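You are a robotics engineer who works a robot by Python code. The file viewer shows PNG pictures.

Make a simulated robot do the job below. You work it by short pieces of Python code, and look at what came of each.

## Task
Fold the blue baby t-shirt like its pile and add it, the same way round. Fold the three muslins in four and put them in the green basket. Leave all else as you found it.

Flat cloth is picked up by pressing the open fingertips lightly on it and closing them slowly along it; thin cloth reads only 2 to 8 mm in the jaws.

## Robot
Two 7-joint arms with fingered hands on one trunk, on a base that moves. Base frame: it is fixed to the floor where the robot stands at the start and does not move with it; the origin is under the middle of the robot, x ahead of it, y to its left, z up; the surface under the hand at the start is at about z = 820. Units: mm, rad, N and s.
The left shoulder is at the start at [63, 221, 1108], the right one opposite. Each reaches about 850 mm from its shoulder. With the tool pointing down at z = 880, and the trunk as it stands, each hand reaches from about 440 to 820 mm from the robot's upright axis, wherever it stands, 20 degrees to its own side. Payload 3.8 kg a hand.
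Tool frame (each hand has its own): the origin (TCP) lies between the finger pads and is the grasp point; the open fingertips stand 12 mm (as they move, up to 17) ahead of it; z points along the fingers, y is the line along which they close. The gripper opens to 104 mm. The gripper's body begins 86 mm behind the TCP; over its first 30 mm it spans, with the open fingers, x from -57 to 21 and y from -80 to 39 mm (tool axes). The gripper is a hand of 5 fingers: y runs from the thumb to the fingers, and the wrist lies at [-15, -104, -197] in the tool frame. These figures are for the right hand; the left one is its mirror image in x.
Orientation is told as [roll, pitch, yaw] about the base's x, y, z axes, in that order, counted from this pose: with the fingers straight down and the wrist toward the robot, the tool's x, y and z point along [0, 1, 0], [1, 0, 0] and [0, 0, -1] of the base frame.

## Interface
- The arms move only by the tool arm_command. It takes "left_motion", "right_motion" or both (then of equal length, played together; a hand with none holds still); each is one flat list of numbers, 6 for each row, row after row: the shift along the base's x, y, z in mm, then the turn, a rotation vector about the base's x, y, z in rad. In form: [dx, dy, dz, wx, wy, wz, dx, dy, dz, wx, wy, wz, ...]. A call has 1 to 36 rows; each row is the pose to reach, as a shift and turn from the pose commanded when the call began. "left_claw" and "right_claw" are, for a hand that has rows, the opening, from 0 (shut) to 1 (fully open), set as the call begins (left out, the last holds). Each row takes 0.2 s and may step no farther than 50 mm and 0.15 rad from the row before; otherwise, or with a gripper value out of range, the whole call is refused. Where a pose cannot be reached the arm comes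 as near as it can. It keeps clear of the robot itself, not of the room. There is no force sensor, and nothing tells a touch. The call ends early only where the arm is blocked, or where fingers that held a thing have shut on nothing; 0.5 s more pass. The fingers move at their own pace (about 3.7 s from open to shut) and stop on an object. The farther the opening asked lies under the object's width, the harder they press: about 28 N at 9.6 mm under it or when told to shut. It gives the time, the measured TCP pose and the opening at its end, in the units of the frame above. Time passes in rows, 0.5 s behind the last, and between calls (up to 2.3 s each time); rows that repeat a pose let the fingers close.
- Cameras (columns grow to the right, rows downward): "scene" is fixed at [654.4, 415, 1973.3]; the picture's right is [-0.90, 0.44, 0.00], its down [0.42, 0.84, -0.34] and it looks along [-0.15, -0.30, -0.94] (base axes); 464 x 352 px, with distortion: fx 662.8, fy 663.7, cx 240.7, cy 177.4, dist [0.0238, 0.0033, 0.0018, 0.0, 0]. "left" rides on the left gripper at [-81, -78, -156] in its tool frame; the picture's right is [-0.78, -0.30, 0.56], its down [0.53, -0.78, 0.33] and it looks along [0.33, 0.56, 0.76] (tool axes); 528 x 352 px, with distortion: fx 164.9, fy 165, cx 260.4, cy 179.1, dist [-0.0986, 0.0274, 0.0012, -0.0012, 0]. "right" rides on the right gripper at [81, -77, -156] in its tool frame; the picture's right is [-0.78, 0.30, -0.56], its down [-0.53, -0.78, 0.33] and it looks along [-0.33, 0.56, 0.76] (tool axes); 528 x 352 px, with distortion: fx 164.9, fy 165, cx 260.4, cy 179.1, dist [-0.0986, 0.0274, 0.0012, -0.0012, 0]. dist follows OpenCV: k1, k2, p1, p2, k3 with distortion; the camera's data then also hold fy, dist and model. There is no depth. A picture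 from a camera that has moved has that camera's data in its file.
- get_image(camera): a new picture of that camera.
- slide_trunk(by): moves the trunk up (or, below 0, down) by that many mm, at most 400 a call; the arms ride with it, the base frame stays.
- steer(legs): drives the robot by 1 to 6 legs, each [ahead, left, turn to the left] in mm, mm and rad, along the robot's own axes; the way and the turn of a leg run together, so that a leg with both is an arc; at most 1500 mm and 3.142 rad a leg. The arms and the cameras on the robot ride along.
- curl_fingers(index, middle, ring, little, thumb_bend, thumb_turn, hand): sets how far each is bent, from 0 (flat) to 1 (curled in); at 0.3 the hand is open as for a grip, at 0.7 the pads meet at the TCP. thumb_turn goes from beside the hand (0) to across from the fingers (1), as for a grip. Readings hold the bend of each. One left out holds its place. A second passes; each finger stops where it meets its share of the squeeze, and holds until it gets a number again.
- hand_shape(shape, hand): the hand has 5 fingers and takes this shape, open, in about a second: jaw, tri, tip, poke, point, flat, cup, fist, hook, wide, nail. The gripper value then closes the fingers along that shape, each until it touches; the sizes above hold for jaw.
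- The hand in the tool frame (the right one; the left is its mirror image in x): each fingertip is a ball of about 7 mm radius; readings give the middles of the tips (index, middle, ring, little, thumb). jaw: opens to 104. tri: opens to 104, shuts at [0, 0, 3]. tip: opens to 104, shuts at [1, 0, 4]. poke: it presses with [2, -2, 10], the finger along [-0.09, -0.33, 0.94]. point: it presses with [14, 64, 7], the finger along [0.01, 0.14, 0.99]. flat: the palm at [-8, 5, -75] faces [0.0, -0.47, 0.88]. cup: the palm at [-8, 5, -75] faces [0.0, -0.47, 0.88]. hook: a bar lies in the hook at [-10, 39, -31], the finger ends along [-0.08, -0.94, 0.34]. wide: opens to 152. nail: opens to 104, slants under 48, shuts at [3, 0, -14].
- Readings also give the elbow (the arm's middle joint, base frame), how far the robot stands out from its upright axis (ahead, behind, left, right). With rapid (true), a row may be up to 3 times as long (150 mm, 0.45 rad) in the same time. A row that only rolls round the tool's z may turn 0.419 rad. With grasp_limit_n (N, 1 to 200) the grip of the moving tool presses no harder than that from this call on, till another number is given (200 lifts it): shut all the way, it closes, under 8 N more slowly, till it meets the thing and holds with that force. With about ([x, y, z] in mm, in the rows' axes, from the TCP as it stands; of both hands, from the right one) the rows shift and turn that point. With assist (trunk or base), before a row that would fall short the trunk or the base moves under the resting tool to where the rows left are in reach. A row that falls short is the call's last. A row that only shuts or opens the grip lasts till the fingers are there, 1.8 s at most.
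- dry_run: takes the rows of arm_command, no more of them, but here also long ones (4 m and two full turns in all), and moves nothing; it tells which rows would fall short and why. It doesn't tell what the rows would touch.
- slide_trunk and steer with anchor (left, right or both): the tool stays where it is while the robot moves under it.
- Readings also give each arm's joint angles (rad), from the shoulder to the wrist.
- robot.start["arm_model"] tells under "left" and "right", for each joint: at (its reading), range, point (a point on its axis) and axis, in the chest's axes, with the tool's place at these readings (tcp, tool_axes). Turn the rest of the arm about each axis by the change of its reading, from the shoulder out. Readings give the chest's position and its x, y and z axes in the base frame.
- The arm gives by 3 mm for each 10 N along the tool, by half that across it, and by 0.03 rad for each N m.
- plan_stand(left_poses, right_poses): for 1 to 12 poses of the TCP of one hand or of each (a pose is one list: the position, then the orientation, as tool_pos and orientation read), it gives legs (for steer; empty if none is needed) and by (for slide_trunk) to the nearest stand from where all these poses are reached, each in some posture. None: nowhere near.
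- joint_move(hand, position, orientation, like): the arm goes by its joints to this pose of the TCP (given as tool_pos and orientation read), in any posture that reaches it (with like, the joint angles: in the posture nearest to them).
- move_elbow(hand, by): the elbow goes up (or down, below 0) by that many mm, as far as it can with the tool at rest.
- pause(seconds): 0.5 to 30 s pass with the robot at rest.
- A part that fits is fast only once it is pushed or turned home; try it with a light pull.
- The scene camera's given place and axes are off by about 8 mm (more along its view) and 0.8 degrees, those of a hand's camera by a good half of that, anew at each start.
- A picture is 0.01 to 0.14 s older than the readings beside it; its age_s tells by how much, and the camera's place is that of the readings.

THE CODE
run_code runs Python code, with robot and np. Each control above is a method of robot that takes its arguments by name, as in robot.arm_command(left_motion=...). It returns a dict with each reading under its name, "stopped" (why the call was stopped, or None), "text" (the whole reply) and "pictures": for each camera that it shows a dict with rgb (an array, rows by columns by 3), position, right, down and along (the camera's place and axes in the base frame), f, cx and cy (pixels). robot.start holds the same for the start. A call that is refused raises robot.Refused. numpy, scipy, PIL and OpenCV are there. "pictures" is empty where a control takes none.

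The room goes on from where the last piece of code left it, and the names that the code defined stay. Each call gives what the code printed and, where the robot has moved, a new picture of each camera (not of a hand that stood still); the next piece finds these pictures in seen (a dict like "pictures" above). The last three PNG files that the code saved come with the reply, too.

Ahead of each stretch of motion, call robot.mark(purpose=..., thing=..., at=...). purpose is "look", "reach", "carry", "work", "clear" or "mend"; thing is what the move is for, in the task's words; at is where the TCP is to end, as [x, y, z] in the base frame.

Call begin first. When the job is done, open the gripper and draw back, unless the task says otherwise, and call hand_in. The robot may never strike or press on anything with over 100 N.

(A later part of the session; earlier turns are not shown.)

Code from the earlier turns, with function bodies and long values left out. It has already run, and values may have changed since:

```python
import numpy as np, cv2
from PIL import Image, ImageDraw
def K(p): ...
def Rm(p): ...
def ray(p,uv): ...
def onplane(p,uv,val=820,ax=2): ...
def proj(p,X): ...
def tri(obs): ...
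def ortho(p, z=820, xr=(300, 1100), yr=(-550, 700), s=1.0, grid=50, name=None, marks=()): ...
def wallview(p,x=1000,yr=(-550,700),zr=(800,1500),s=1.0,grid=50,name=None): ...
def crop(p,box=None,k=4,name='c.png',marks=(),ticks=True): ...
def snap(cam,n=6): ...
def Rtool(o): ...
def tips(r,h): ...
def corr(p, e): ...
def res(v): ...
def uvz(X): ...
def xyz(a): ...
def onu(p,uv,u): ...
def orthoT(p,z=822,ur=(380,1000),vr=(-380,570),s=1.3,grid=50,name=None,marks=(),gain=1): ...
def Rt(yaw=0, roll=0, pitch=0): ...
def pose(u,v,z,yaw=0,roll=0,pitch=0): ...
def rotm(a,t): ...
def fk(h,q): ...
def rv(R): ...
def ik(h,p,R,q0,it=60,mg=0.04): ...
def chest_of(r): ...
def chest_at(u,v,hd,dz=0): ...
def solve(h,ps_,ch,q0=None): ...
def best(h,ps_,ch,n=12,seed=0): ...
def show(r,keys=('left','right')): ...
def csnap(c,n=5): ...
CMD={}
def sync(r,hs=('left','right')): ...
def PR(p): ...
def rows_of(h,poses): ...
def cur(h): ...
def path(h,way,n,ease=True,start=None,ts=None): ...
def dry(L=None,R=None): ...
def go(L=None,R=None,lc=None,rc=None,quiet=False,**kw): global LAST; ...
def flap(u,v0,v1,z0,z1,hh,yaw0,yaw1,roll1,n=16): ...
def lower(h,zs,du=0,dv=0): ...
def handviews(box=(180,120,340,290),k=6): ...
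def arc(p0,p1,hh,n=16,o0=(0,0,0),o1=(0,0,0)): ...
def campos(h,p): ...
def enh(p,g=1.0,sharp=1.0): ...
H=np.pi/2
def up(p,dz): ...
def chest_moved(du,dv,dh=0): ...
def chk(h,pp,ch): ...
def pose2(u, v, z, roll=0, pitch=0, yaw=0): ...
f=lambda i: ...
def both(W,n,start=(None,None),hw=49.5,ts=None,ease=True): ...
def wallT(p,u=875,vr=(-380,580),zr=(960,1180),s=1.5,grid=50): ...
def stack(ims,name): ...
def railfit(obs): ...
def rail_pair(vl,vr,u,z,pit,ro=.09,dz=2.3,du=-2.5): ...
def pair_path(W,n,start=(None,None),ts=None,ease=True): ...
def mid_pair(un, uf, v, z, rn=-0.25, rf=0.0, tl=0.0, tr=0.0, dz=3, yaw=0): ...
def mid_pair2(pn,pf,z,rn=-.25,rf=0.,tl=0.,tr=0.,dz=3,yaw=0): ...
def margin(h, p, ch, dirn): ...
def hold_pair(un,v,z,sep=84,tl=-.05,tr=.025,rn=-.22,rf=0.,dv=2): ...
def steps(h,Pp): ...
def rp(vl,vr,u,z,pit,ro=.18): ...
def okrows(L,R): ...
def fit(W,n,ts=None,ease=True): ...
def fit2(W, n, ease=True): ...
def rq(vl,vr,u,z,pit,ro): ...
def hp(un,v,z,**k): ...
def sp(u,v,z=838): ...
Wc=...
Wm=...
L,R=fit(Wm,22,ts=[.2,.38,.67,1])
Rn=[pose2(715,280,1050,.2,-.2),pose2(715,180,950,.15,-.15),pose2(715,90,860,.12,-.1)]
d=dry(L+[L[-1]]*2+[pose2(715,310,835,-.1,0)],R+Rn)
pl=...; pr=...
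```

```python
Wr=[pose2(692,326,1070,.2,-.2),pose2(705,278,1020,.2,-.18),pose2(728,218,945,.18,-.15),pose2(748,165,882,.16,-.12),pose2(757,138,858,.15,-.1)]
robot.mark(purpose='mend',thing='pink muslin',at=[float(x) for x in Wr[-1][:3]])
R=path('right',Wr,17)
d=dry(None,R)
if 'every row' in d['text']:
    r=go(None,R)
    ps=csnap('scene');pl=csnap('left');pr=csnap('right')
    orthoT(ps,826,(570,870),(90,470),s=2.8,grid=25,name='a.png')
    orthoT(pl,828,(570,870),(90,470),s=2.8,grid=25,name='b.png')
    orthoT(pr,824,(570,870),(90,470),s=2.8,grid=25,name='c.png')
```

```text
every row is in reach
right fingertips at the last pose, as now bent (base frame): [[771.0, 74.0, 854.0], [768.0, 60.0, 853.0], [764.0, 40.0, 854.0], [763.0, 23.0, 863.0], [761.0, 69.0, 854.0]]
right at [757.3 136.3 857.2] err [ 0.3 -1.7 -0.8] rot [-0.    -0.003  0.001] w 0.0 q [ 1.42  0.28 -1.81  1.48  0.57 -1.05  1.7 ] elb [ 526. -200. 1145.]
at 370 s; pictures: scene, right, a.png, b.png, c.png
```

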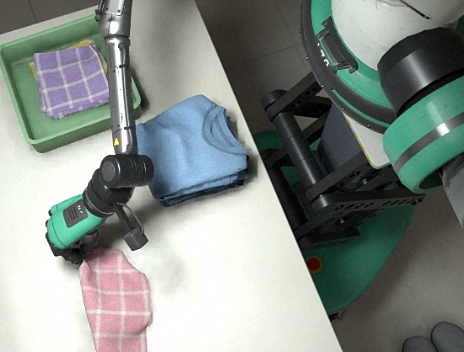

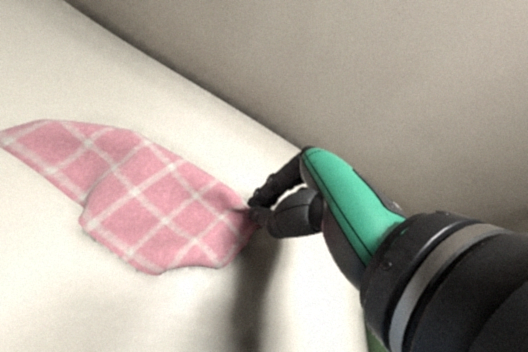

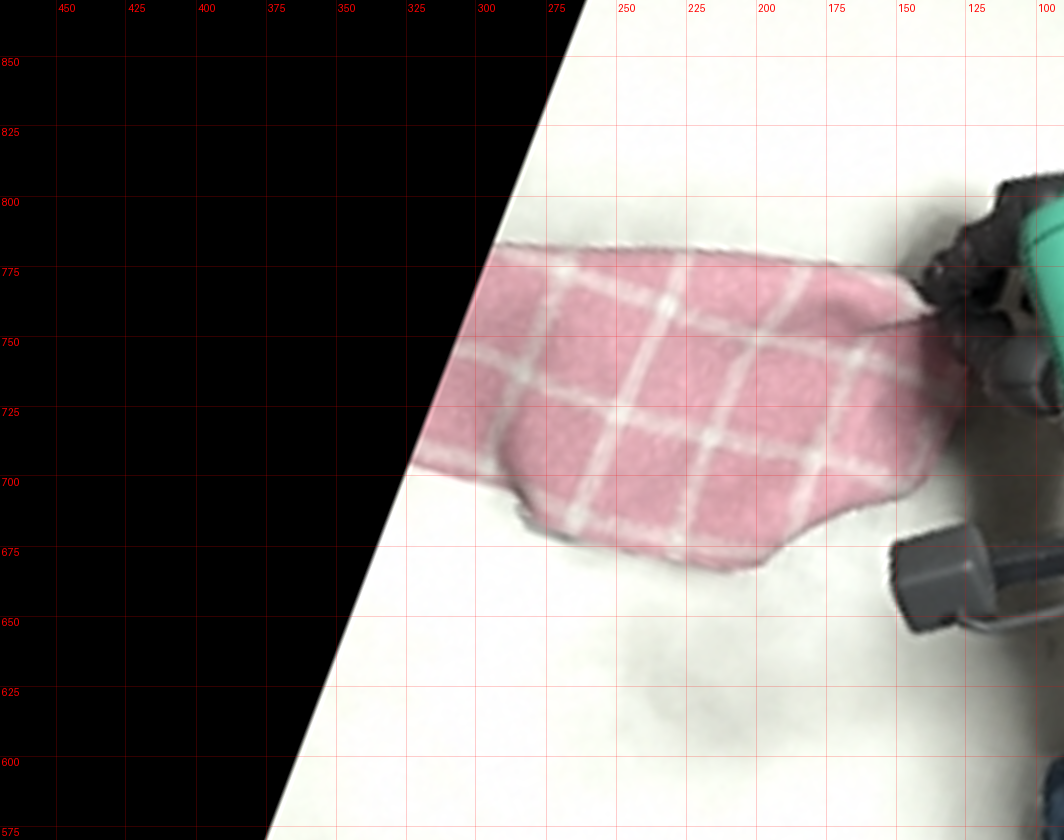

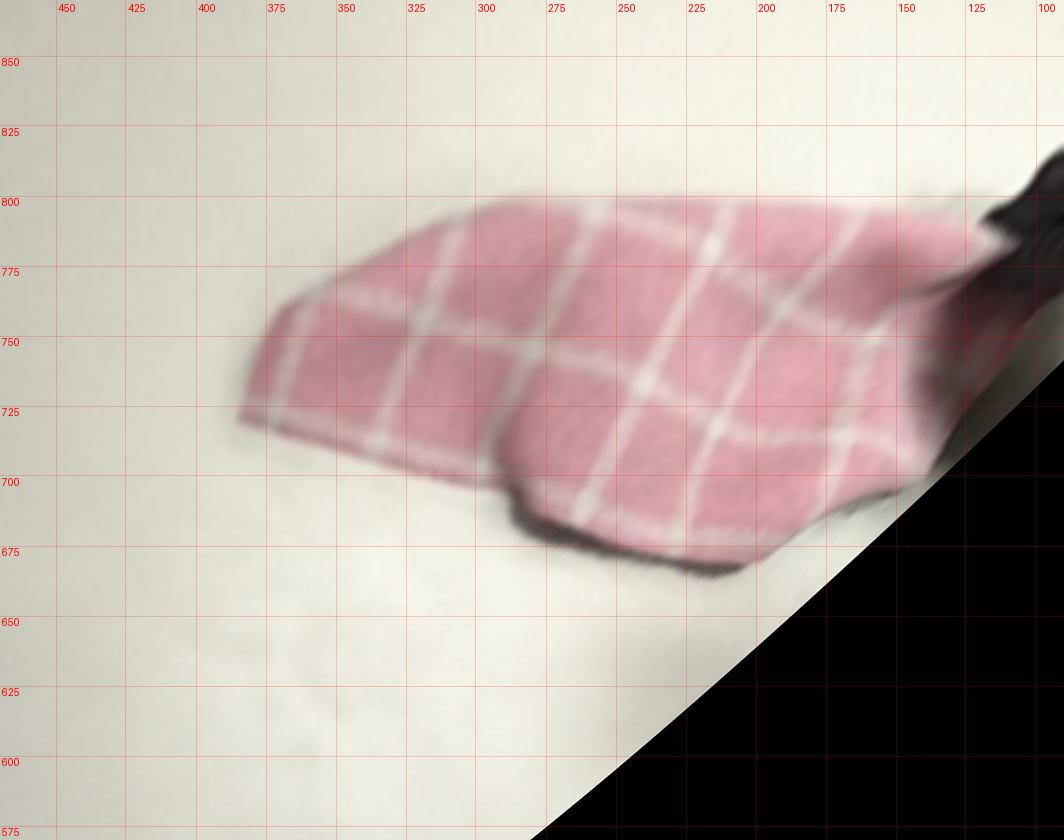

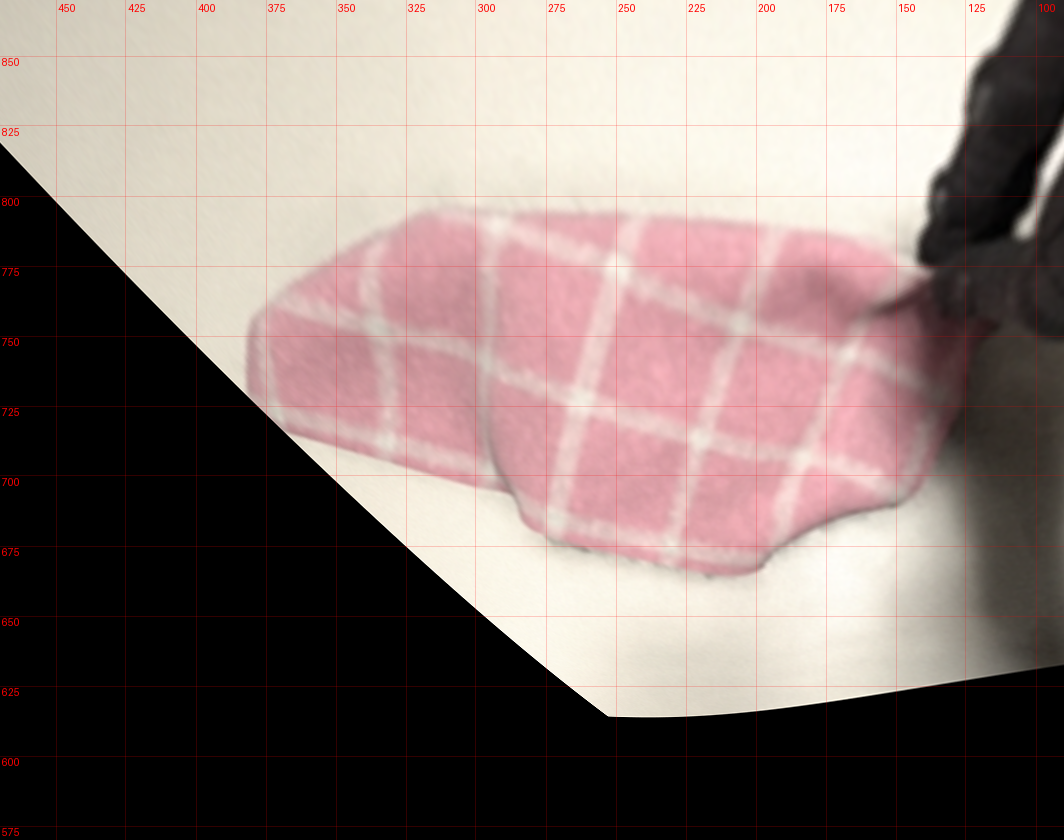

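```python
PLc=pose2(730.5,358,833,-.08,0,-.26)
robot.mark(purpose='mend',thing='pink muslin',at=[float(x) for x in PLc[:3]])
L=path('left',[pose2(722,385,890,-.1,-.04,-.2),pose2(730.5,359,856,-.08,0,-.26),PLc],12,ts=[.5,.78,1])
Ln=[pose2(735,360,900,-.08,-.05,-.2),pose2(770,420,1068,-.1,-.15,-.1),pose2(660,420,940,-.1,-.25,-.1),pose2(570,420,850,-.1,-.3,-.1),pose2(620,400,880,-.1,-.1,-.3),pose2(660,375,833,-.08,0,-.45)]
Rn=[pose2(760,140,915,.15,-.1),pose2(772,190,1068,.15,-.15),pose2(660,190,940,.12,-.25),pose2(570,190,850,.1,-.3)]
d=dry(L+Ln,[cur('right')]*len(L)+Rn+[Rn[-1]]*2)
if 'every row' in d['text']:
    r=go(L,None,lc=.2)
    print(uvz(tips(r,'left')).round(1))
    o=handviews()
    crop(o['right'],(0,60,180,240),5,'b.png')
```

```text
every row is in reach
left fingertips at the last pose, as now bent (base frame): [[713.0, 291.0, 830.0], [721.0, 305.0, 829.0], [731.0, 319.0, 831.0], [741.0, 332.0, 842.0], [665.0, 327.0, 831.0]]
right fingertips at the last pose, as now bent (base frame): [[591.0, 143.0, 847.0], [587.0, 128.0, 846.0], [583.0, 109.0, 847.0], [580.0, 92.0, 858.0], [580.0, 138.0, 845.0]]
left at [730.5 356.3 834.7] err [-0.  -1.7  1.7] rot [-0.    -0.    -0.002] w 20.0 q [-1.09  2.47  0.32  1.58 -0.49  0.    2.72] elb [ 433.  465. 1283.]
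[[745.4 345.3 830.7]
 [749.5 362.6 829.2]
 [755.4 377.4 833. ]
 [761.1 393.6 843.2]
 [712.1 360.6 832.3]]
at 373 s; pictures: scene, left, a.png, b.png
```

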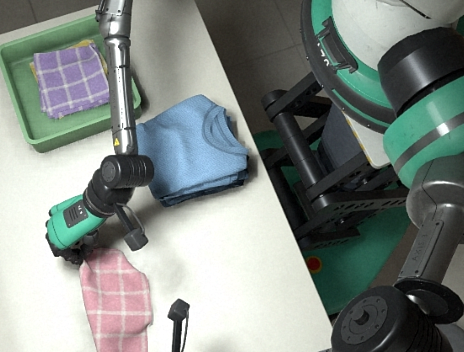

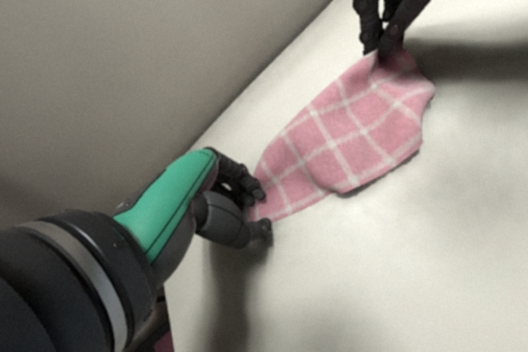

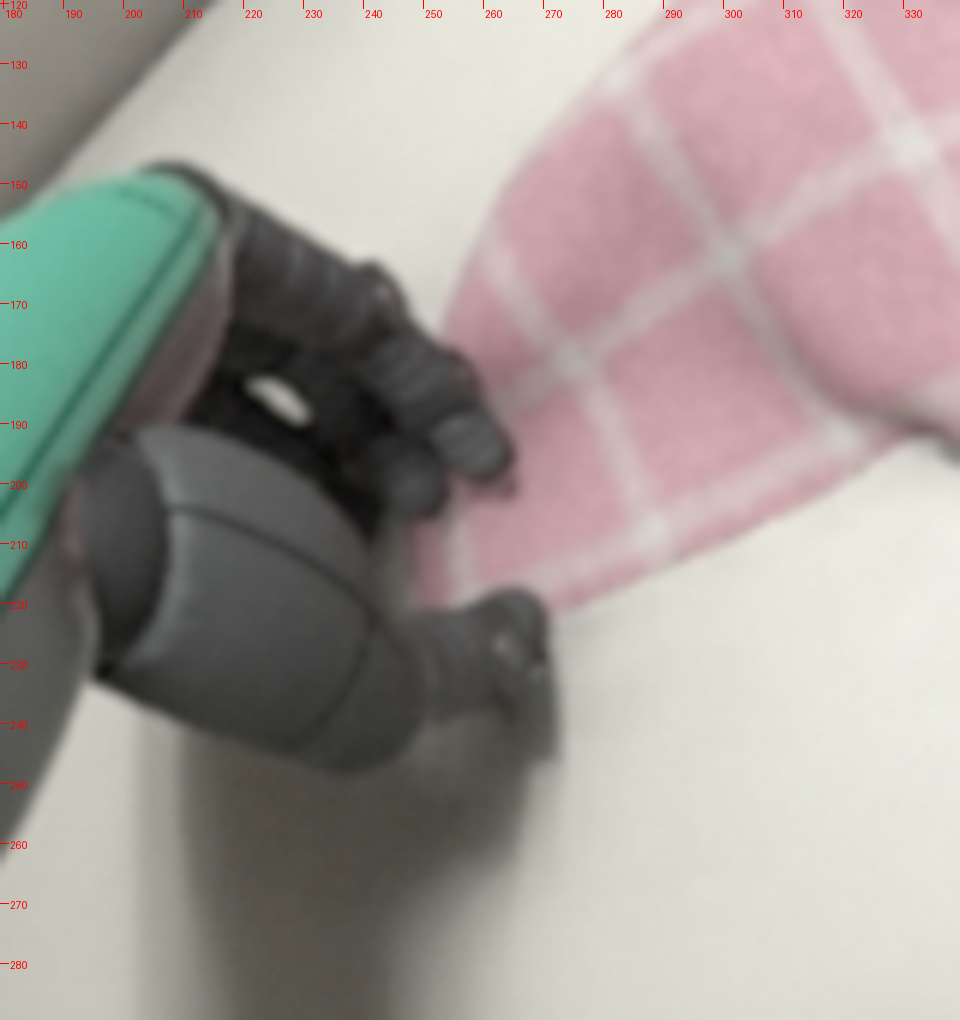

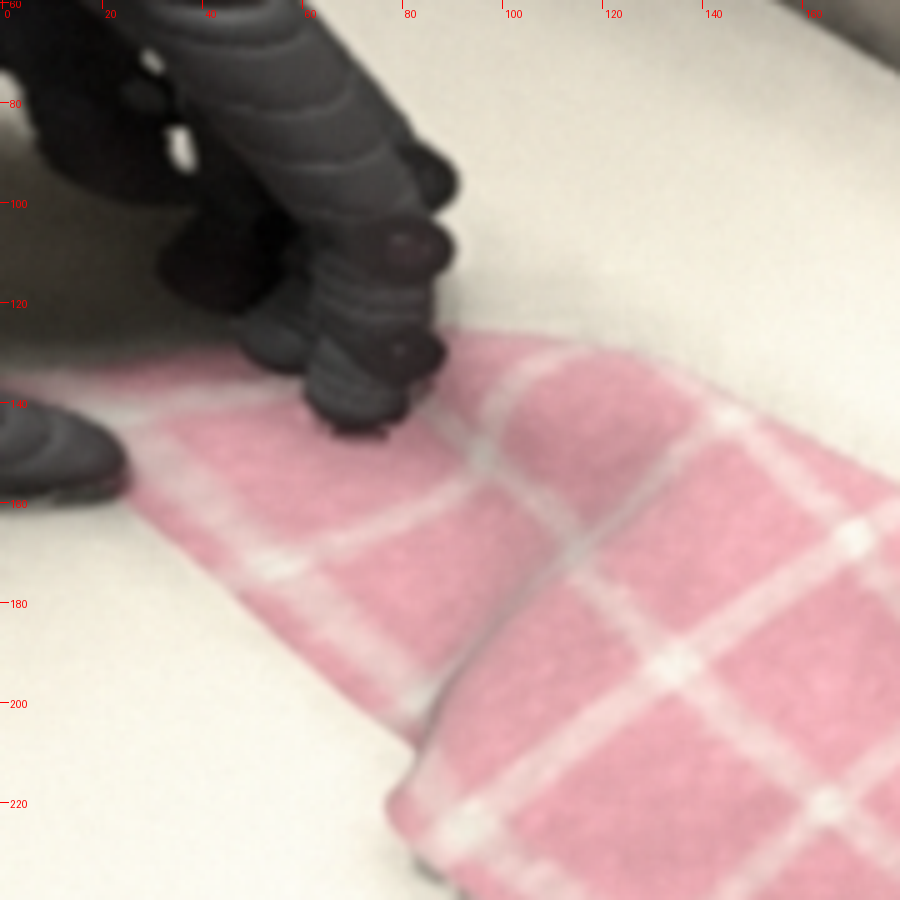

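```python
L=path('left',[pose2(731,358,829.5,-.14,-.05,-.26)],2)
r=go(L,None)
print(uvz(tips(r,'left')).round(1))
r=go([cur('left')],None,lc=0)
print(uvz(tips(r,'left')).round(1))
L,R=pair_path([(pose2(738,362,890,-.13,-.07,-.2),pose2(757,136,895,.15,-.1))],6)
r=go(L,R)
pl=csnap('left');pr=csnap('right')
crop(pl,(200,40,480,290),4,'a.png');crop(pr,(0,50,300,300),4,'b.png')
```

```text
left at [730.4 356.4 834.5] err [-0.6 -1.6  5. ] rot [ 0.007  0.001 -0.002] w 21.2 q [-1.15  2.35  0.44  1.57 -0.54  0.02  2.66] elb [ 415.  489. 1261.]
[[745.5 345.2 831.7]
 [749.7 362.3 829.2]
 [755.5 377.4 832.3]
 [760.8 394.1 841.6]
 [713.  360.7 831.1]]
left at [730.9 355.5 835.2] err [-0.1 -2.5  5.7] rot [ 0.003 -0.003 -0.002] w 0.0 q [-1.15  2.34  0.44  1.57 -0.54  0.02  2.66] elb [ 415.  490. 1262.]
[[725.5 351.7 834.2]
 [738.7 364.6 829.1]
 [737.7 381.5 832.1]
 [743.5 398.2 841.2]
 [733.7 358.6 835.4]]
left at [736.7 360.8 891.2] err [-1.3 -1.2  1.2] rot [0.004 0.008 0.001] w 0.0 q [-0.91  2.41  0.26  1.68 -0.43  0.01  2.72] elb [ 408.  478. 1314.]
right at [757.4 134.9 894.7] err [ 0.4 -1.1 -0.3] rot [-0.    -0.003  0.001] w 0.0 q [ 1.47  0.31 -1.76  1.54  0.62 -1.1   1.66] elb [ 528. -209. 1160.]
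at 378 s; pictures: scene, right, left, a.png, b.png
```

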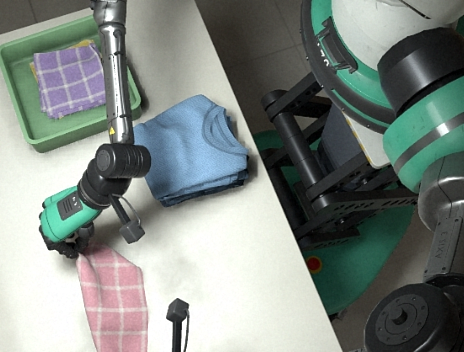

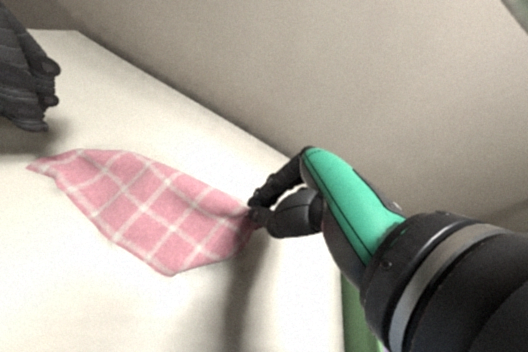

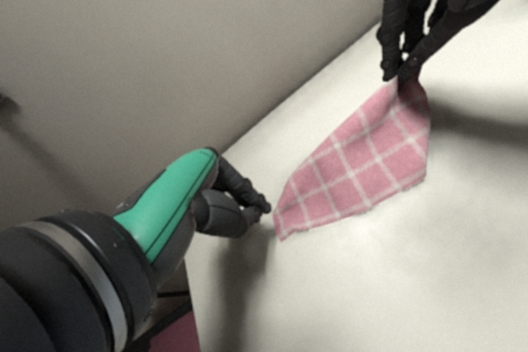

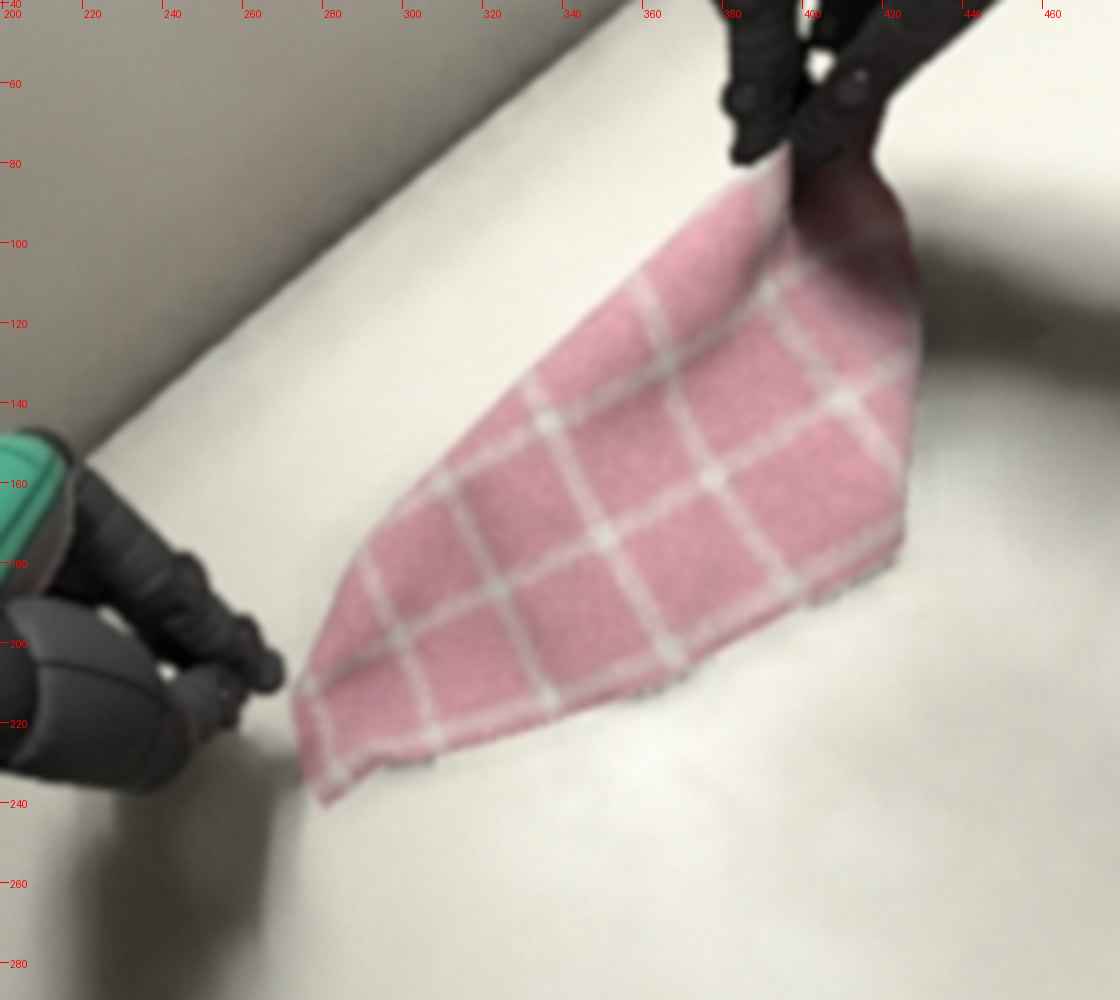

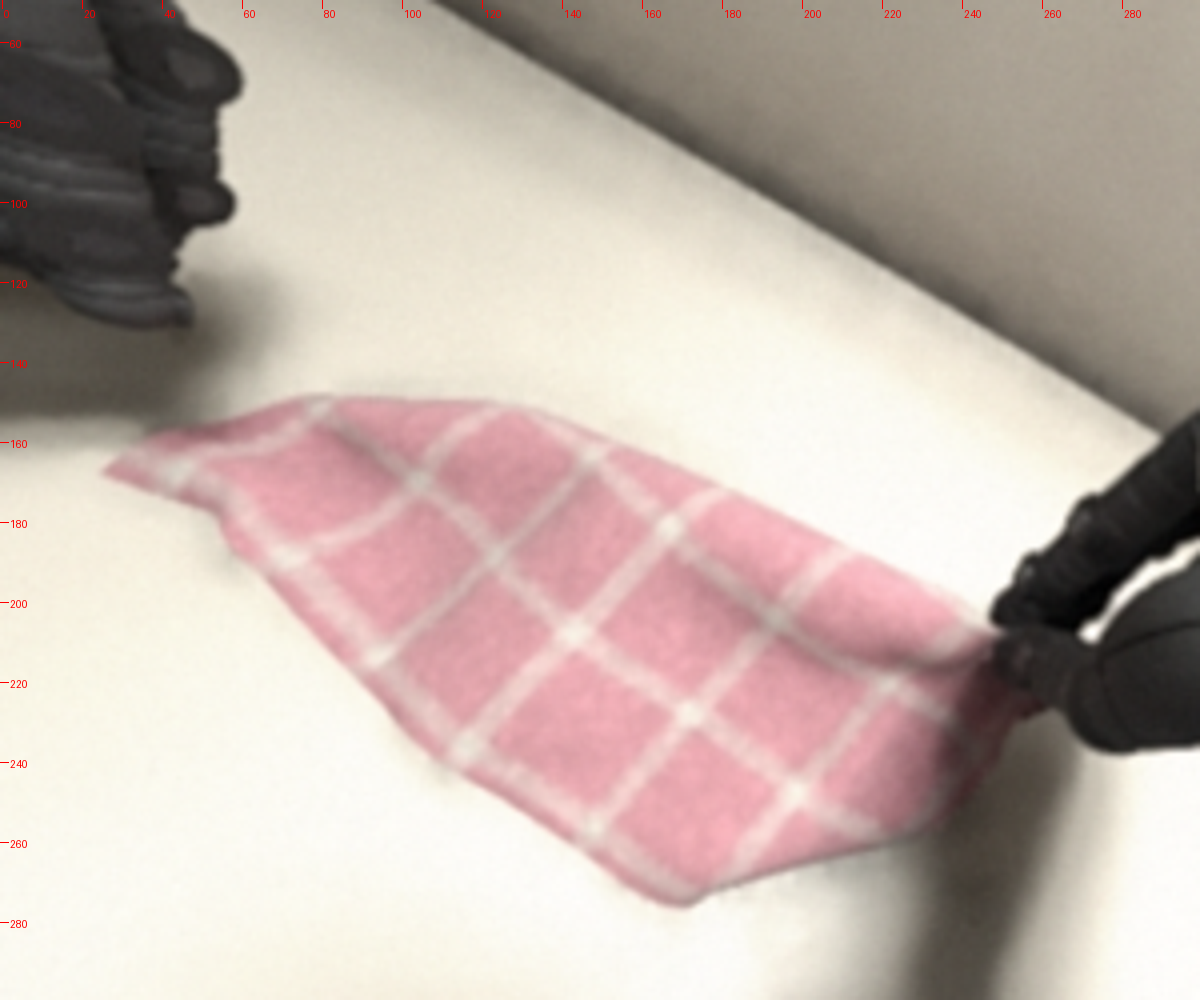

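```python
orthoT(pl,826,(650,830),(230,420),s=5,grid=25,name='a.png')
orthoT(pr,822,(650,830),(230,420),s=5,grid=25,name='b.png')
for nm,a,b in (('corner',(280,241),(25,167)),('x21',(299,198),(104,170)),('x11',(277,210),(79,152)),('x20',(308,225),(70,188)),('x31',(324,187),(123,189))):
    X=tri([(pl,a),(pr,b)]); print(nm,uvz(X[0]).round(),np.round(X[1],1))
```

```text
corner [717. 376. 821.] [0.3 0.3]
x21 [746. 318. 831.] [1.2 1.2]
x11 [753. 354. 831.] [1.1 1.1]
x20 [712. 331. 822.] [0.7 0.7]
x31 [733. 282. 838.] [1.1 1.1]
at 378 s; pictures: a.png, b.png
```

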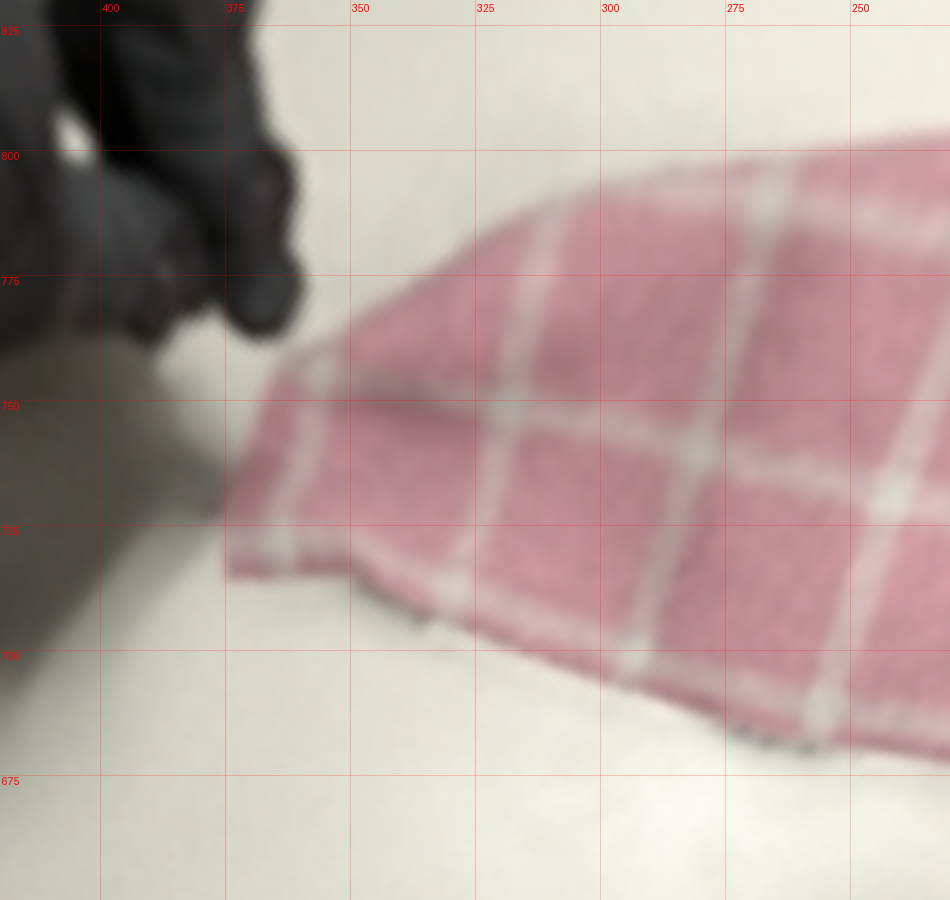

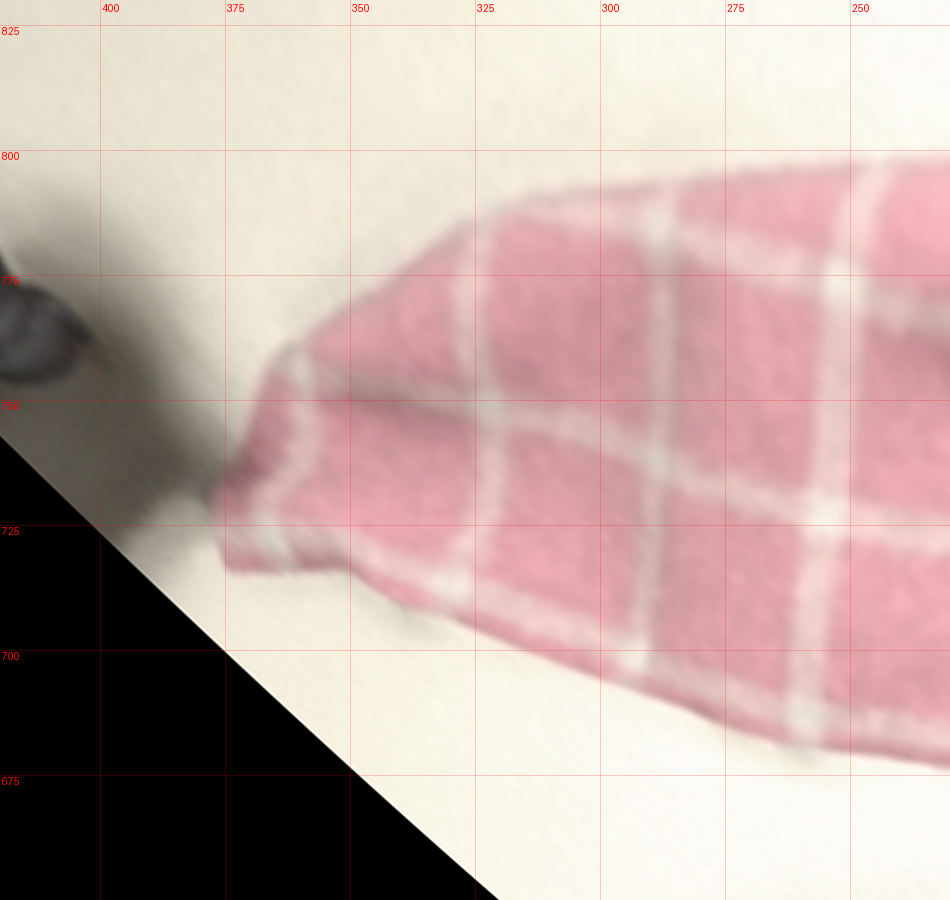

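```python
PLc=pose(728,345,831,-H-.12,-.05,-.2)
robot.mark(purpose='mend',thing='pink muslin',at=[float(x) for x in PLc[:3]])
Wl=[pose(730,347,868,-H-.08,-.05,-.2),pose(728,345,850,-H-.12,-.05,-.2),PLc]
n=16
while True:
    L=path('left',Wl,n,ts=[.72,.86,1])
    if steps('left',L)[1]<.149: break
    n+=1
Ln=[pose(735,350,900,-H,-.05,-.2),pose(770,410,1068,-1.3,-.05,-.2),pose(660,410,940,-1.2,-.05,-.2),pose(570,410,850,-1.1,-.05,-.2),pose2(620,400,880,-.1,-.1,-.7),pose2(660,375,833,-.08,0,-.45)]
Rn=[pose2(760,140,915,.15,-.1),pose2(772,190,1068,.15,-.15),pose2(660,190,940,.12,-.25),pose2(570,190,850,.1,-.3)]
d=dry(L+Ln,[cur('right')]*len(L)+Rn+[Rn[-1]]*2);print(n)
if 'every row' in d['text']:
    r=go(L,None,lc=.3)
    print(uvz(tips(r,'left')).round(1))
    o=handviews()
    crop(o['right'],(0,80,180,260),5,'b.png')
```

```text
left hand would fall short: row 14, 15, 16, 17, 18, 19, 20, 21 (row 14: joint 1, 2 at its end (1 is at the shoulder); short by 5.0 mm and 0.035 rad; another posture of the arm reaches the last pose; with assist the robot looks for a place from which the rows are in reach)
left fingertips at the last pose, as now bent (base frame): [[685.0, 306.0, 832.0], [702.0, 318.0, 827.0], [708.0, 332.0, 832.0], [718.0, 346.0, 843.0], [693.0, 315.0, 834.0]]
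right fingertips at the last pose, as now bent (base frame): [[591.0, 143.0, 847.0], [587.0, 128.0, 846.0], [583.0, 109.0, 847.0], [580.0, 92.0, 858.0], [580.0, 138.0, 845.0]]
20
at 378 s; pictures: scene
```

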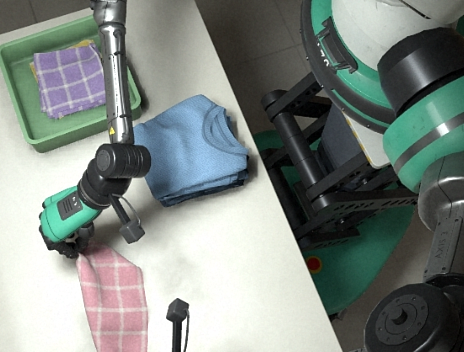

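```python
r=robot.move_elbow(hand='left',by=-170);LAST=r;show(r,('left',));print(r['text'][:300])
print(uvz(r['left_tool_pos'])-uvz(CMD['left'][0]))
sync(r,('left',))
n=16
while True:
    L=path('left',Wl,n,ts=[.72,.86,1])
    if steps('left',L)[1]<.149: break
    n+=1
d=dry(L+Ln,[cur('right')]*len(L)+Rn+[Rn[-1]]*2);print(n)
```

```text
t 379.2 stopped None
left [736.8 360.6 891.1] [-0.129 -0.061 -0.291] w 0.0 q [-0.91  2.41  0.26  1.68 -0.43  0.01  2.72] elb [ 408.  478. 1314.]
time_s: 379.2
left_tool_pos: [766.8, 291.4, 891.1]
left_orientation: [-0.129, -0.061, -0.291]
left_grip_width: 0.0
left_shape: jaw
left_bend: [0.7, 0.69, 0.71, 0.71, 0.73, 1.0]
left_fingertips: [[-8.6, 1.0, 4.0], [11.9, 6.2, 5.2], [26.8, 3.4, 0.2], [43.2, 5.5, -11.9], [4.1, -1.1, -0.7]]
left_joint a
[-1.214 -1.386  1.1  ]
left hand would fall short: row 13, 14, 15, 16, 17, 18, 19, 20, 21 (row 13: joint 1, 2 at its end (1 is at the shoulder); short by 4.0 mm and 0.035 rad; another posture of the arm reaches the last pose; with assist the robot looks for a place from which the rows are in reach)
left fingertips at the last pose, as now bent (base frame): [[688.0, 304.0, 830.0], [703.0, 320.0, 827.0], [709.0, 334.0, 831.0], [720.0, 347.0, 842.0], [693.0, 317.0, 834.0]]
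right fingertips at the last pose, as now bent (base frame): [[591.0, 143.0, 847.0], [587.0, 128.0, 846.0], [583.0, 109.0, 847.0], [580.0, 92.0, 858.0], [580.0, 138.0, 845.0]]
20
at 379 s; pictures: scene
```

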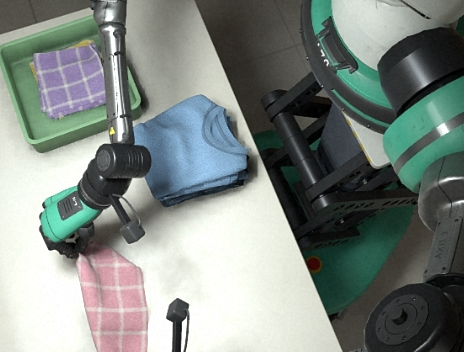

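```python
def mk(Wl,ts,n=12):
    while True:
        L=path('left',Wl,n,ts=ts)
        s=steps('left',L)
        if s[1]<.149 and s[0]<49: return L
        n+=1
def dq(L,R=None):
    kw={'left_motion':rows_of('left',L)}
    if R: kw['right_motion']=rows_of('right',R)
    return robot.dry_run(**kw)['text'].split('\n')[0][:170]
for yaw in (-1.1,-1.3,-H):
  for nm,via in (('direct',None),('near',pose(670,390,915,yaw*.6,-.1,-.3)),('tilt',pose(725,360,895,yaw*.55,-.35,-.1)),('tilt2',pose(725,360,895,yaw*.55,.15,-.35))):
    Wl=[pose(730,347,868,yaw,-.05,-.2),pose(731,344,831,yaw,-.05,-.2)]
    L=mk(([via] if via else [])+Wl,[.4,.78,1] if via else [.75,1])
    print(yaw,nm,len(L),dq(L))
```

```text
-1.1 direct 13 every row is in reach
-1.1 near 15 every row is in reach
-1.1 tilt 20 every row is in reach
-1.1 tilt2 15 every row is in reach
-1.3 direct 16 left hand would fall short: row 15, 16 (row 15: joint 1, 2 at its end (1 is at the shoulder); short by 8.0 mm and 0.0 rad; another posture of the arm reaches the last pos
-1.3 near 17 left hand would fall short: row 16, 17 (row 16: joint 1, 2 at its end (1 is at the shoulder); short by 8.0 mm and 0.0 rad; another posture of the arm reaches the last pos
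-1.3 tilt 22 left hand would fall short: row 20, 21, 22 (row 20: joint 1, 2 at its end (1 is at the shoulder); short by 4.0 mm and 0.0 rad; another posture of the arm reaches the last
-1.3 tilt2 18 left hand would fall short: row 17, 18 (row 17: joint 1, 2 at its end (1 is at the shoulder); short by 8.0 mm and 0.0 rad; another posture of the arm reaches the last pos
-1.5707963267948966 direct 20 left hand would fall short: row 15, 16, 17, 18, 19, 20 (row 15: joint 1, 2 at its end (1 is at the shoulder); short by 5.0 mm and 0.0 rad; another posture of the arm reac
-1.5707963267948966 near 20 left hand would fall short: row 15, 16, 17, 18, 19, 20 (row 15: joint 1, 2 at its end (1 is at the shoulder); short by 4.0 mm and 0.0 rad; another posture of the arm reac
-1.5707963267948966 tilt 26 left hand would fall short: row 20, 21, 22, 23, 24, 25, 26 (row 20: joint 1, 2 at its end (1 is at the shoulder); short by 6.0 mm and 0.0 rad; another posture of the arm 
-1.5707963267948966 tilt2 22 left hand would fall short: row 17, 18, 19, 20, 21, 22 (row 17: joint 1, 2 at its end (1 is at the shoulder); short by 7.0 mm and 0.0 rad; another posture of the arm reac
at 379 s; pictures: scene
```

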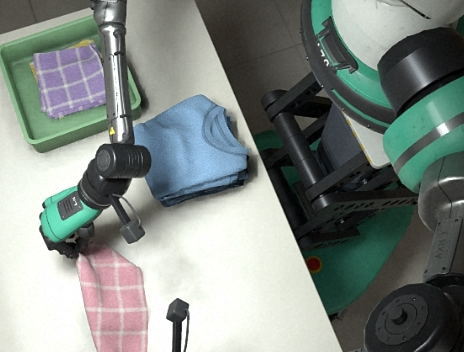

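```python
L=mk([pose(730,350,875,-1.05,-.05,-.2)],None,8)
print(len(L),dq(L))
r=go(L,None,lc=.3)
r=robot.move_elbow(hand='left',by=-170);LAST=r;show(r,('left',))
print(uvz(r['left_tool_pos'])-uvz(CMD['left'][0]))
sync(r,('left',))
Wl=[pose(728,345,853,-H-.1,-.05,-.2),PLc]
L=mk(Wl,[.7,1],8)
d=dry(L+Ln,[cur('right')]*len(L)+Rn+[Rn[-1]]*2);print(len(L))
```

```text
8 every row is in reach
left at [730.1 350.2 875.5] err [0.1 0.2 0.5] rot [-0.008 -0.004 -0.002] w 31.9 q [-1.18  2.23  0.6   1.48 -0.06  0.45  1.35] elb [ 393.  509. 1253.]
t 381.9 stopped None
left [730.1 350.3 875.4] [ 0.15  -0.152 -1.148] w 31.9 q [-1.18  2.23  0.6   1.48 -0.06  0.45  1.35] elb [ 394.  509. 1253.]
[0.109 0.257 0.4  ]
left hand would fall short: row 5, 6, 7, 8, 9, 10 (row 5: joint 1, 2 at its end (1 is at the shoulder); short by 6.0 mm and 0.07 rad; another posture of the arm reaches the last pose; with assist the robot looks for a place from which the rows are in reach)
left fingertips at the last pose, as now bent (base frame): [[708.0, 295.0, 829.0], [716.0, 310.0, 828.0], [726.0, 324.0, 829.0], [735.0, 336.0, 841.0], [671.0, 325.0, 830.0]]
right fingertips at the last pose, as now bent (base frame): [[591.0, 143.0, 847.0], [587.0, 128.0, 846.0], [583.0, 109.0, 847.0], [580.0, 92.0, 858.0], [580.0, 138.0, 845.0]]
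9
at 382 s; pictures: scene, left
```

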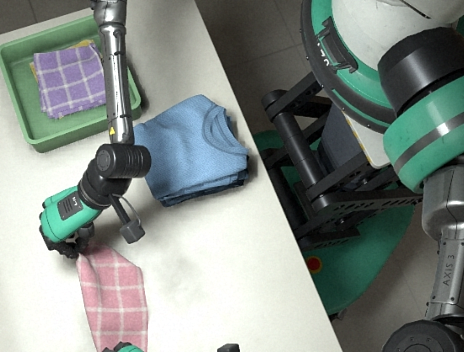

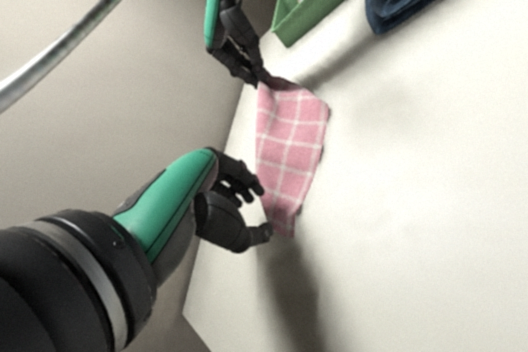

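```python
print(r['text'][-400:])
def tipsat(h,p): return uvz(np.array(p[:3])+np.array(LAST[h+'_fingertips'])@Rtool(p[3:]).T).round(1)
for yaw in (-1.1,-1.2):
  for ro in (.2,.3):
    PLc=pose2(733,343,831,ro,-.07,yaw)
    L=mk([pose2(733,343,852,ro,-.07,yaw),PLc],[.55,1],5)
    print(yaw,ro,dq(L));print(tipsat('left',PLc).tolist())
pl=csnap('left');orthoT(pl,826,(650,830),(230,420),s=5,grid=25,name='a.png')
```

```text
0, -12.1], [1.0, -6.5, 3.1]]
right_joint angles: [1.471, 0.314, -1.763, 1.543, 0.625, -1.101, 1.655]
right_elbow: [506.1, -257.0, 1160.0]
trunk travel left (down, up): [-289.0, 167.0]
robot x, y, heading: [201.2, 37.5, -0.033]
stands out: [610.0, 360.0, 520.0, 350.0]
chest position: [194.7, 37.0, 1218.3]
chest axes: [[0.9967, -0.0331, -0.0747], [0.0331, 0.9995, -0.0001], [0.0747, -0.0024, 0.9972]]
-1.1 0.2 every row is in reach
[[739.5, 319.9, 827.5], [753.0, 328.3, 830.8], [768.5, 335.5, 836.8], [778.1, 339.5, 852.5], [722.5, 364.0, 826.7]]
-1.1 0.3 every row is in reach
[[740.0, 320.2, 827.1], [753.1, 328.4, 832.0], [767.9, 335.5, 839.6], [776.1, 338.8, 856.2], [722.7, 364.1, 826.7]]
-1.2 0.2 every row is in reach
[[737.2, 319.4, 827.5], [751.4, 326.4, 830.8], [767.6, 332.0, 836.8], [777.6, 335.0, 852.5], [724.6, 364.9, 826.7]]
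-1.2 0.3 every row is in reach
[[737.7, 319.6, 827.1], [751.5, 326.5, 832.0], [767.0, 332.0, 839.6], [775.4, 334.5, 856.2], [724.9, 365.0, 826.7]]
at 382 s; pictures: scene, a.png
```

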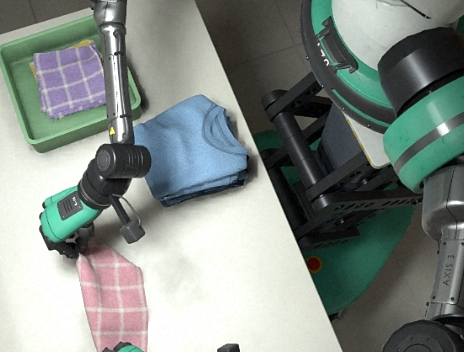

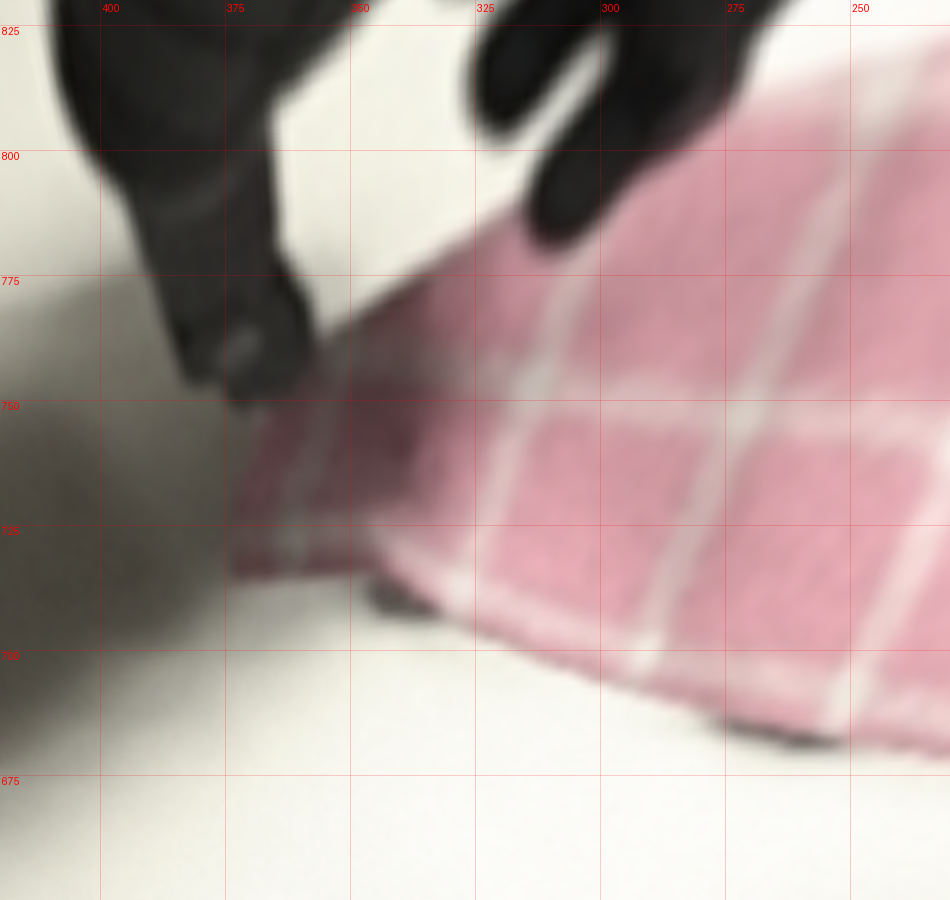

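```python
PLc=pose2(732,340,830,.25,-.06,-1.2)
L=mk([pose2(732,340,852,.25,-.06,-1.2),PLc],[.55,1],5)
t=dq(L);print(t)
if 'every' in t:
    r=go(L,None)
    print(uvz(tips(r,'left')).round(1))
    r=go([cur('left')],None,lc=0)
    print(uvz(tips(r,'left')).round(1))
    L=path('left',[pose2(736,342,880,.22,-.06,-1.15)],5)
    r=go(L,None)
    pl=csnap('left');pr=csnap('right')
    crop(pl,(180,60,380,290),4,'a.png');crop(pr,(0,50,300,300),4,'b.png')
```

```text
every row is in reach
left at [732.  339.  835.4] err [-0.  -1.   5.4] rot [ 0.011 -0.003  0.001] w 32.8 q [-1.14  2.51  0.3   1.44  0.59  0.44  0.75] elb [ 443.  456. 1272.]
[[736.4 315.5 831.2]
 [750.5 322.4 835.4]
 [766.3 327.9 842.3]
 [775.5 330.3 858.5]
 [725.5 361.7 831.9]]
left at [732.4 337.1 835.7] err [ 0.4 -2.9  5.7] rot [-0.    -0.003 -0.001] w 0.0 q [-1.15  2.51  0.31  1.44  0.59  0.45  0.75] elb [ 443.  457. 1271.]
[[727.8 334.  830.2]
 [743.3 340.9 834.5]
 [757.5 347.9 842.8]
 [767.8 351.  859.4]
 [734.7 335.1 834.7]]
left at [736.4 341.9 880.2] err [ 0.4 -0.1  0.2] rot [ 0.003 -0.002 -0.003] w 0.0 q [-1.01  2.48  0.29  1.5   0.41  0.44  0.99] elb [ 428.  463. 1300.]
at 389 s; pictures: scene, left, a.png, b.png
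```

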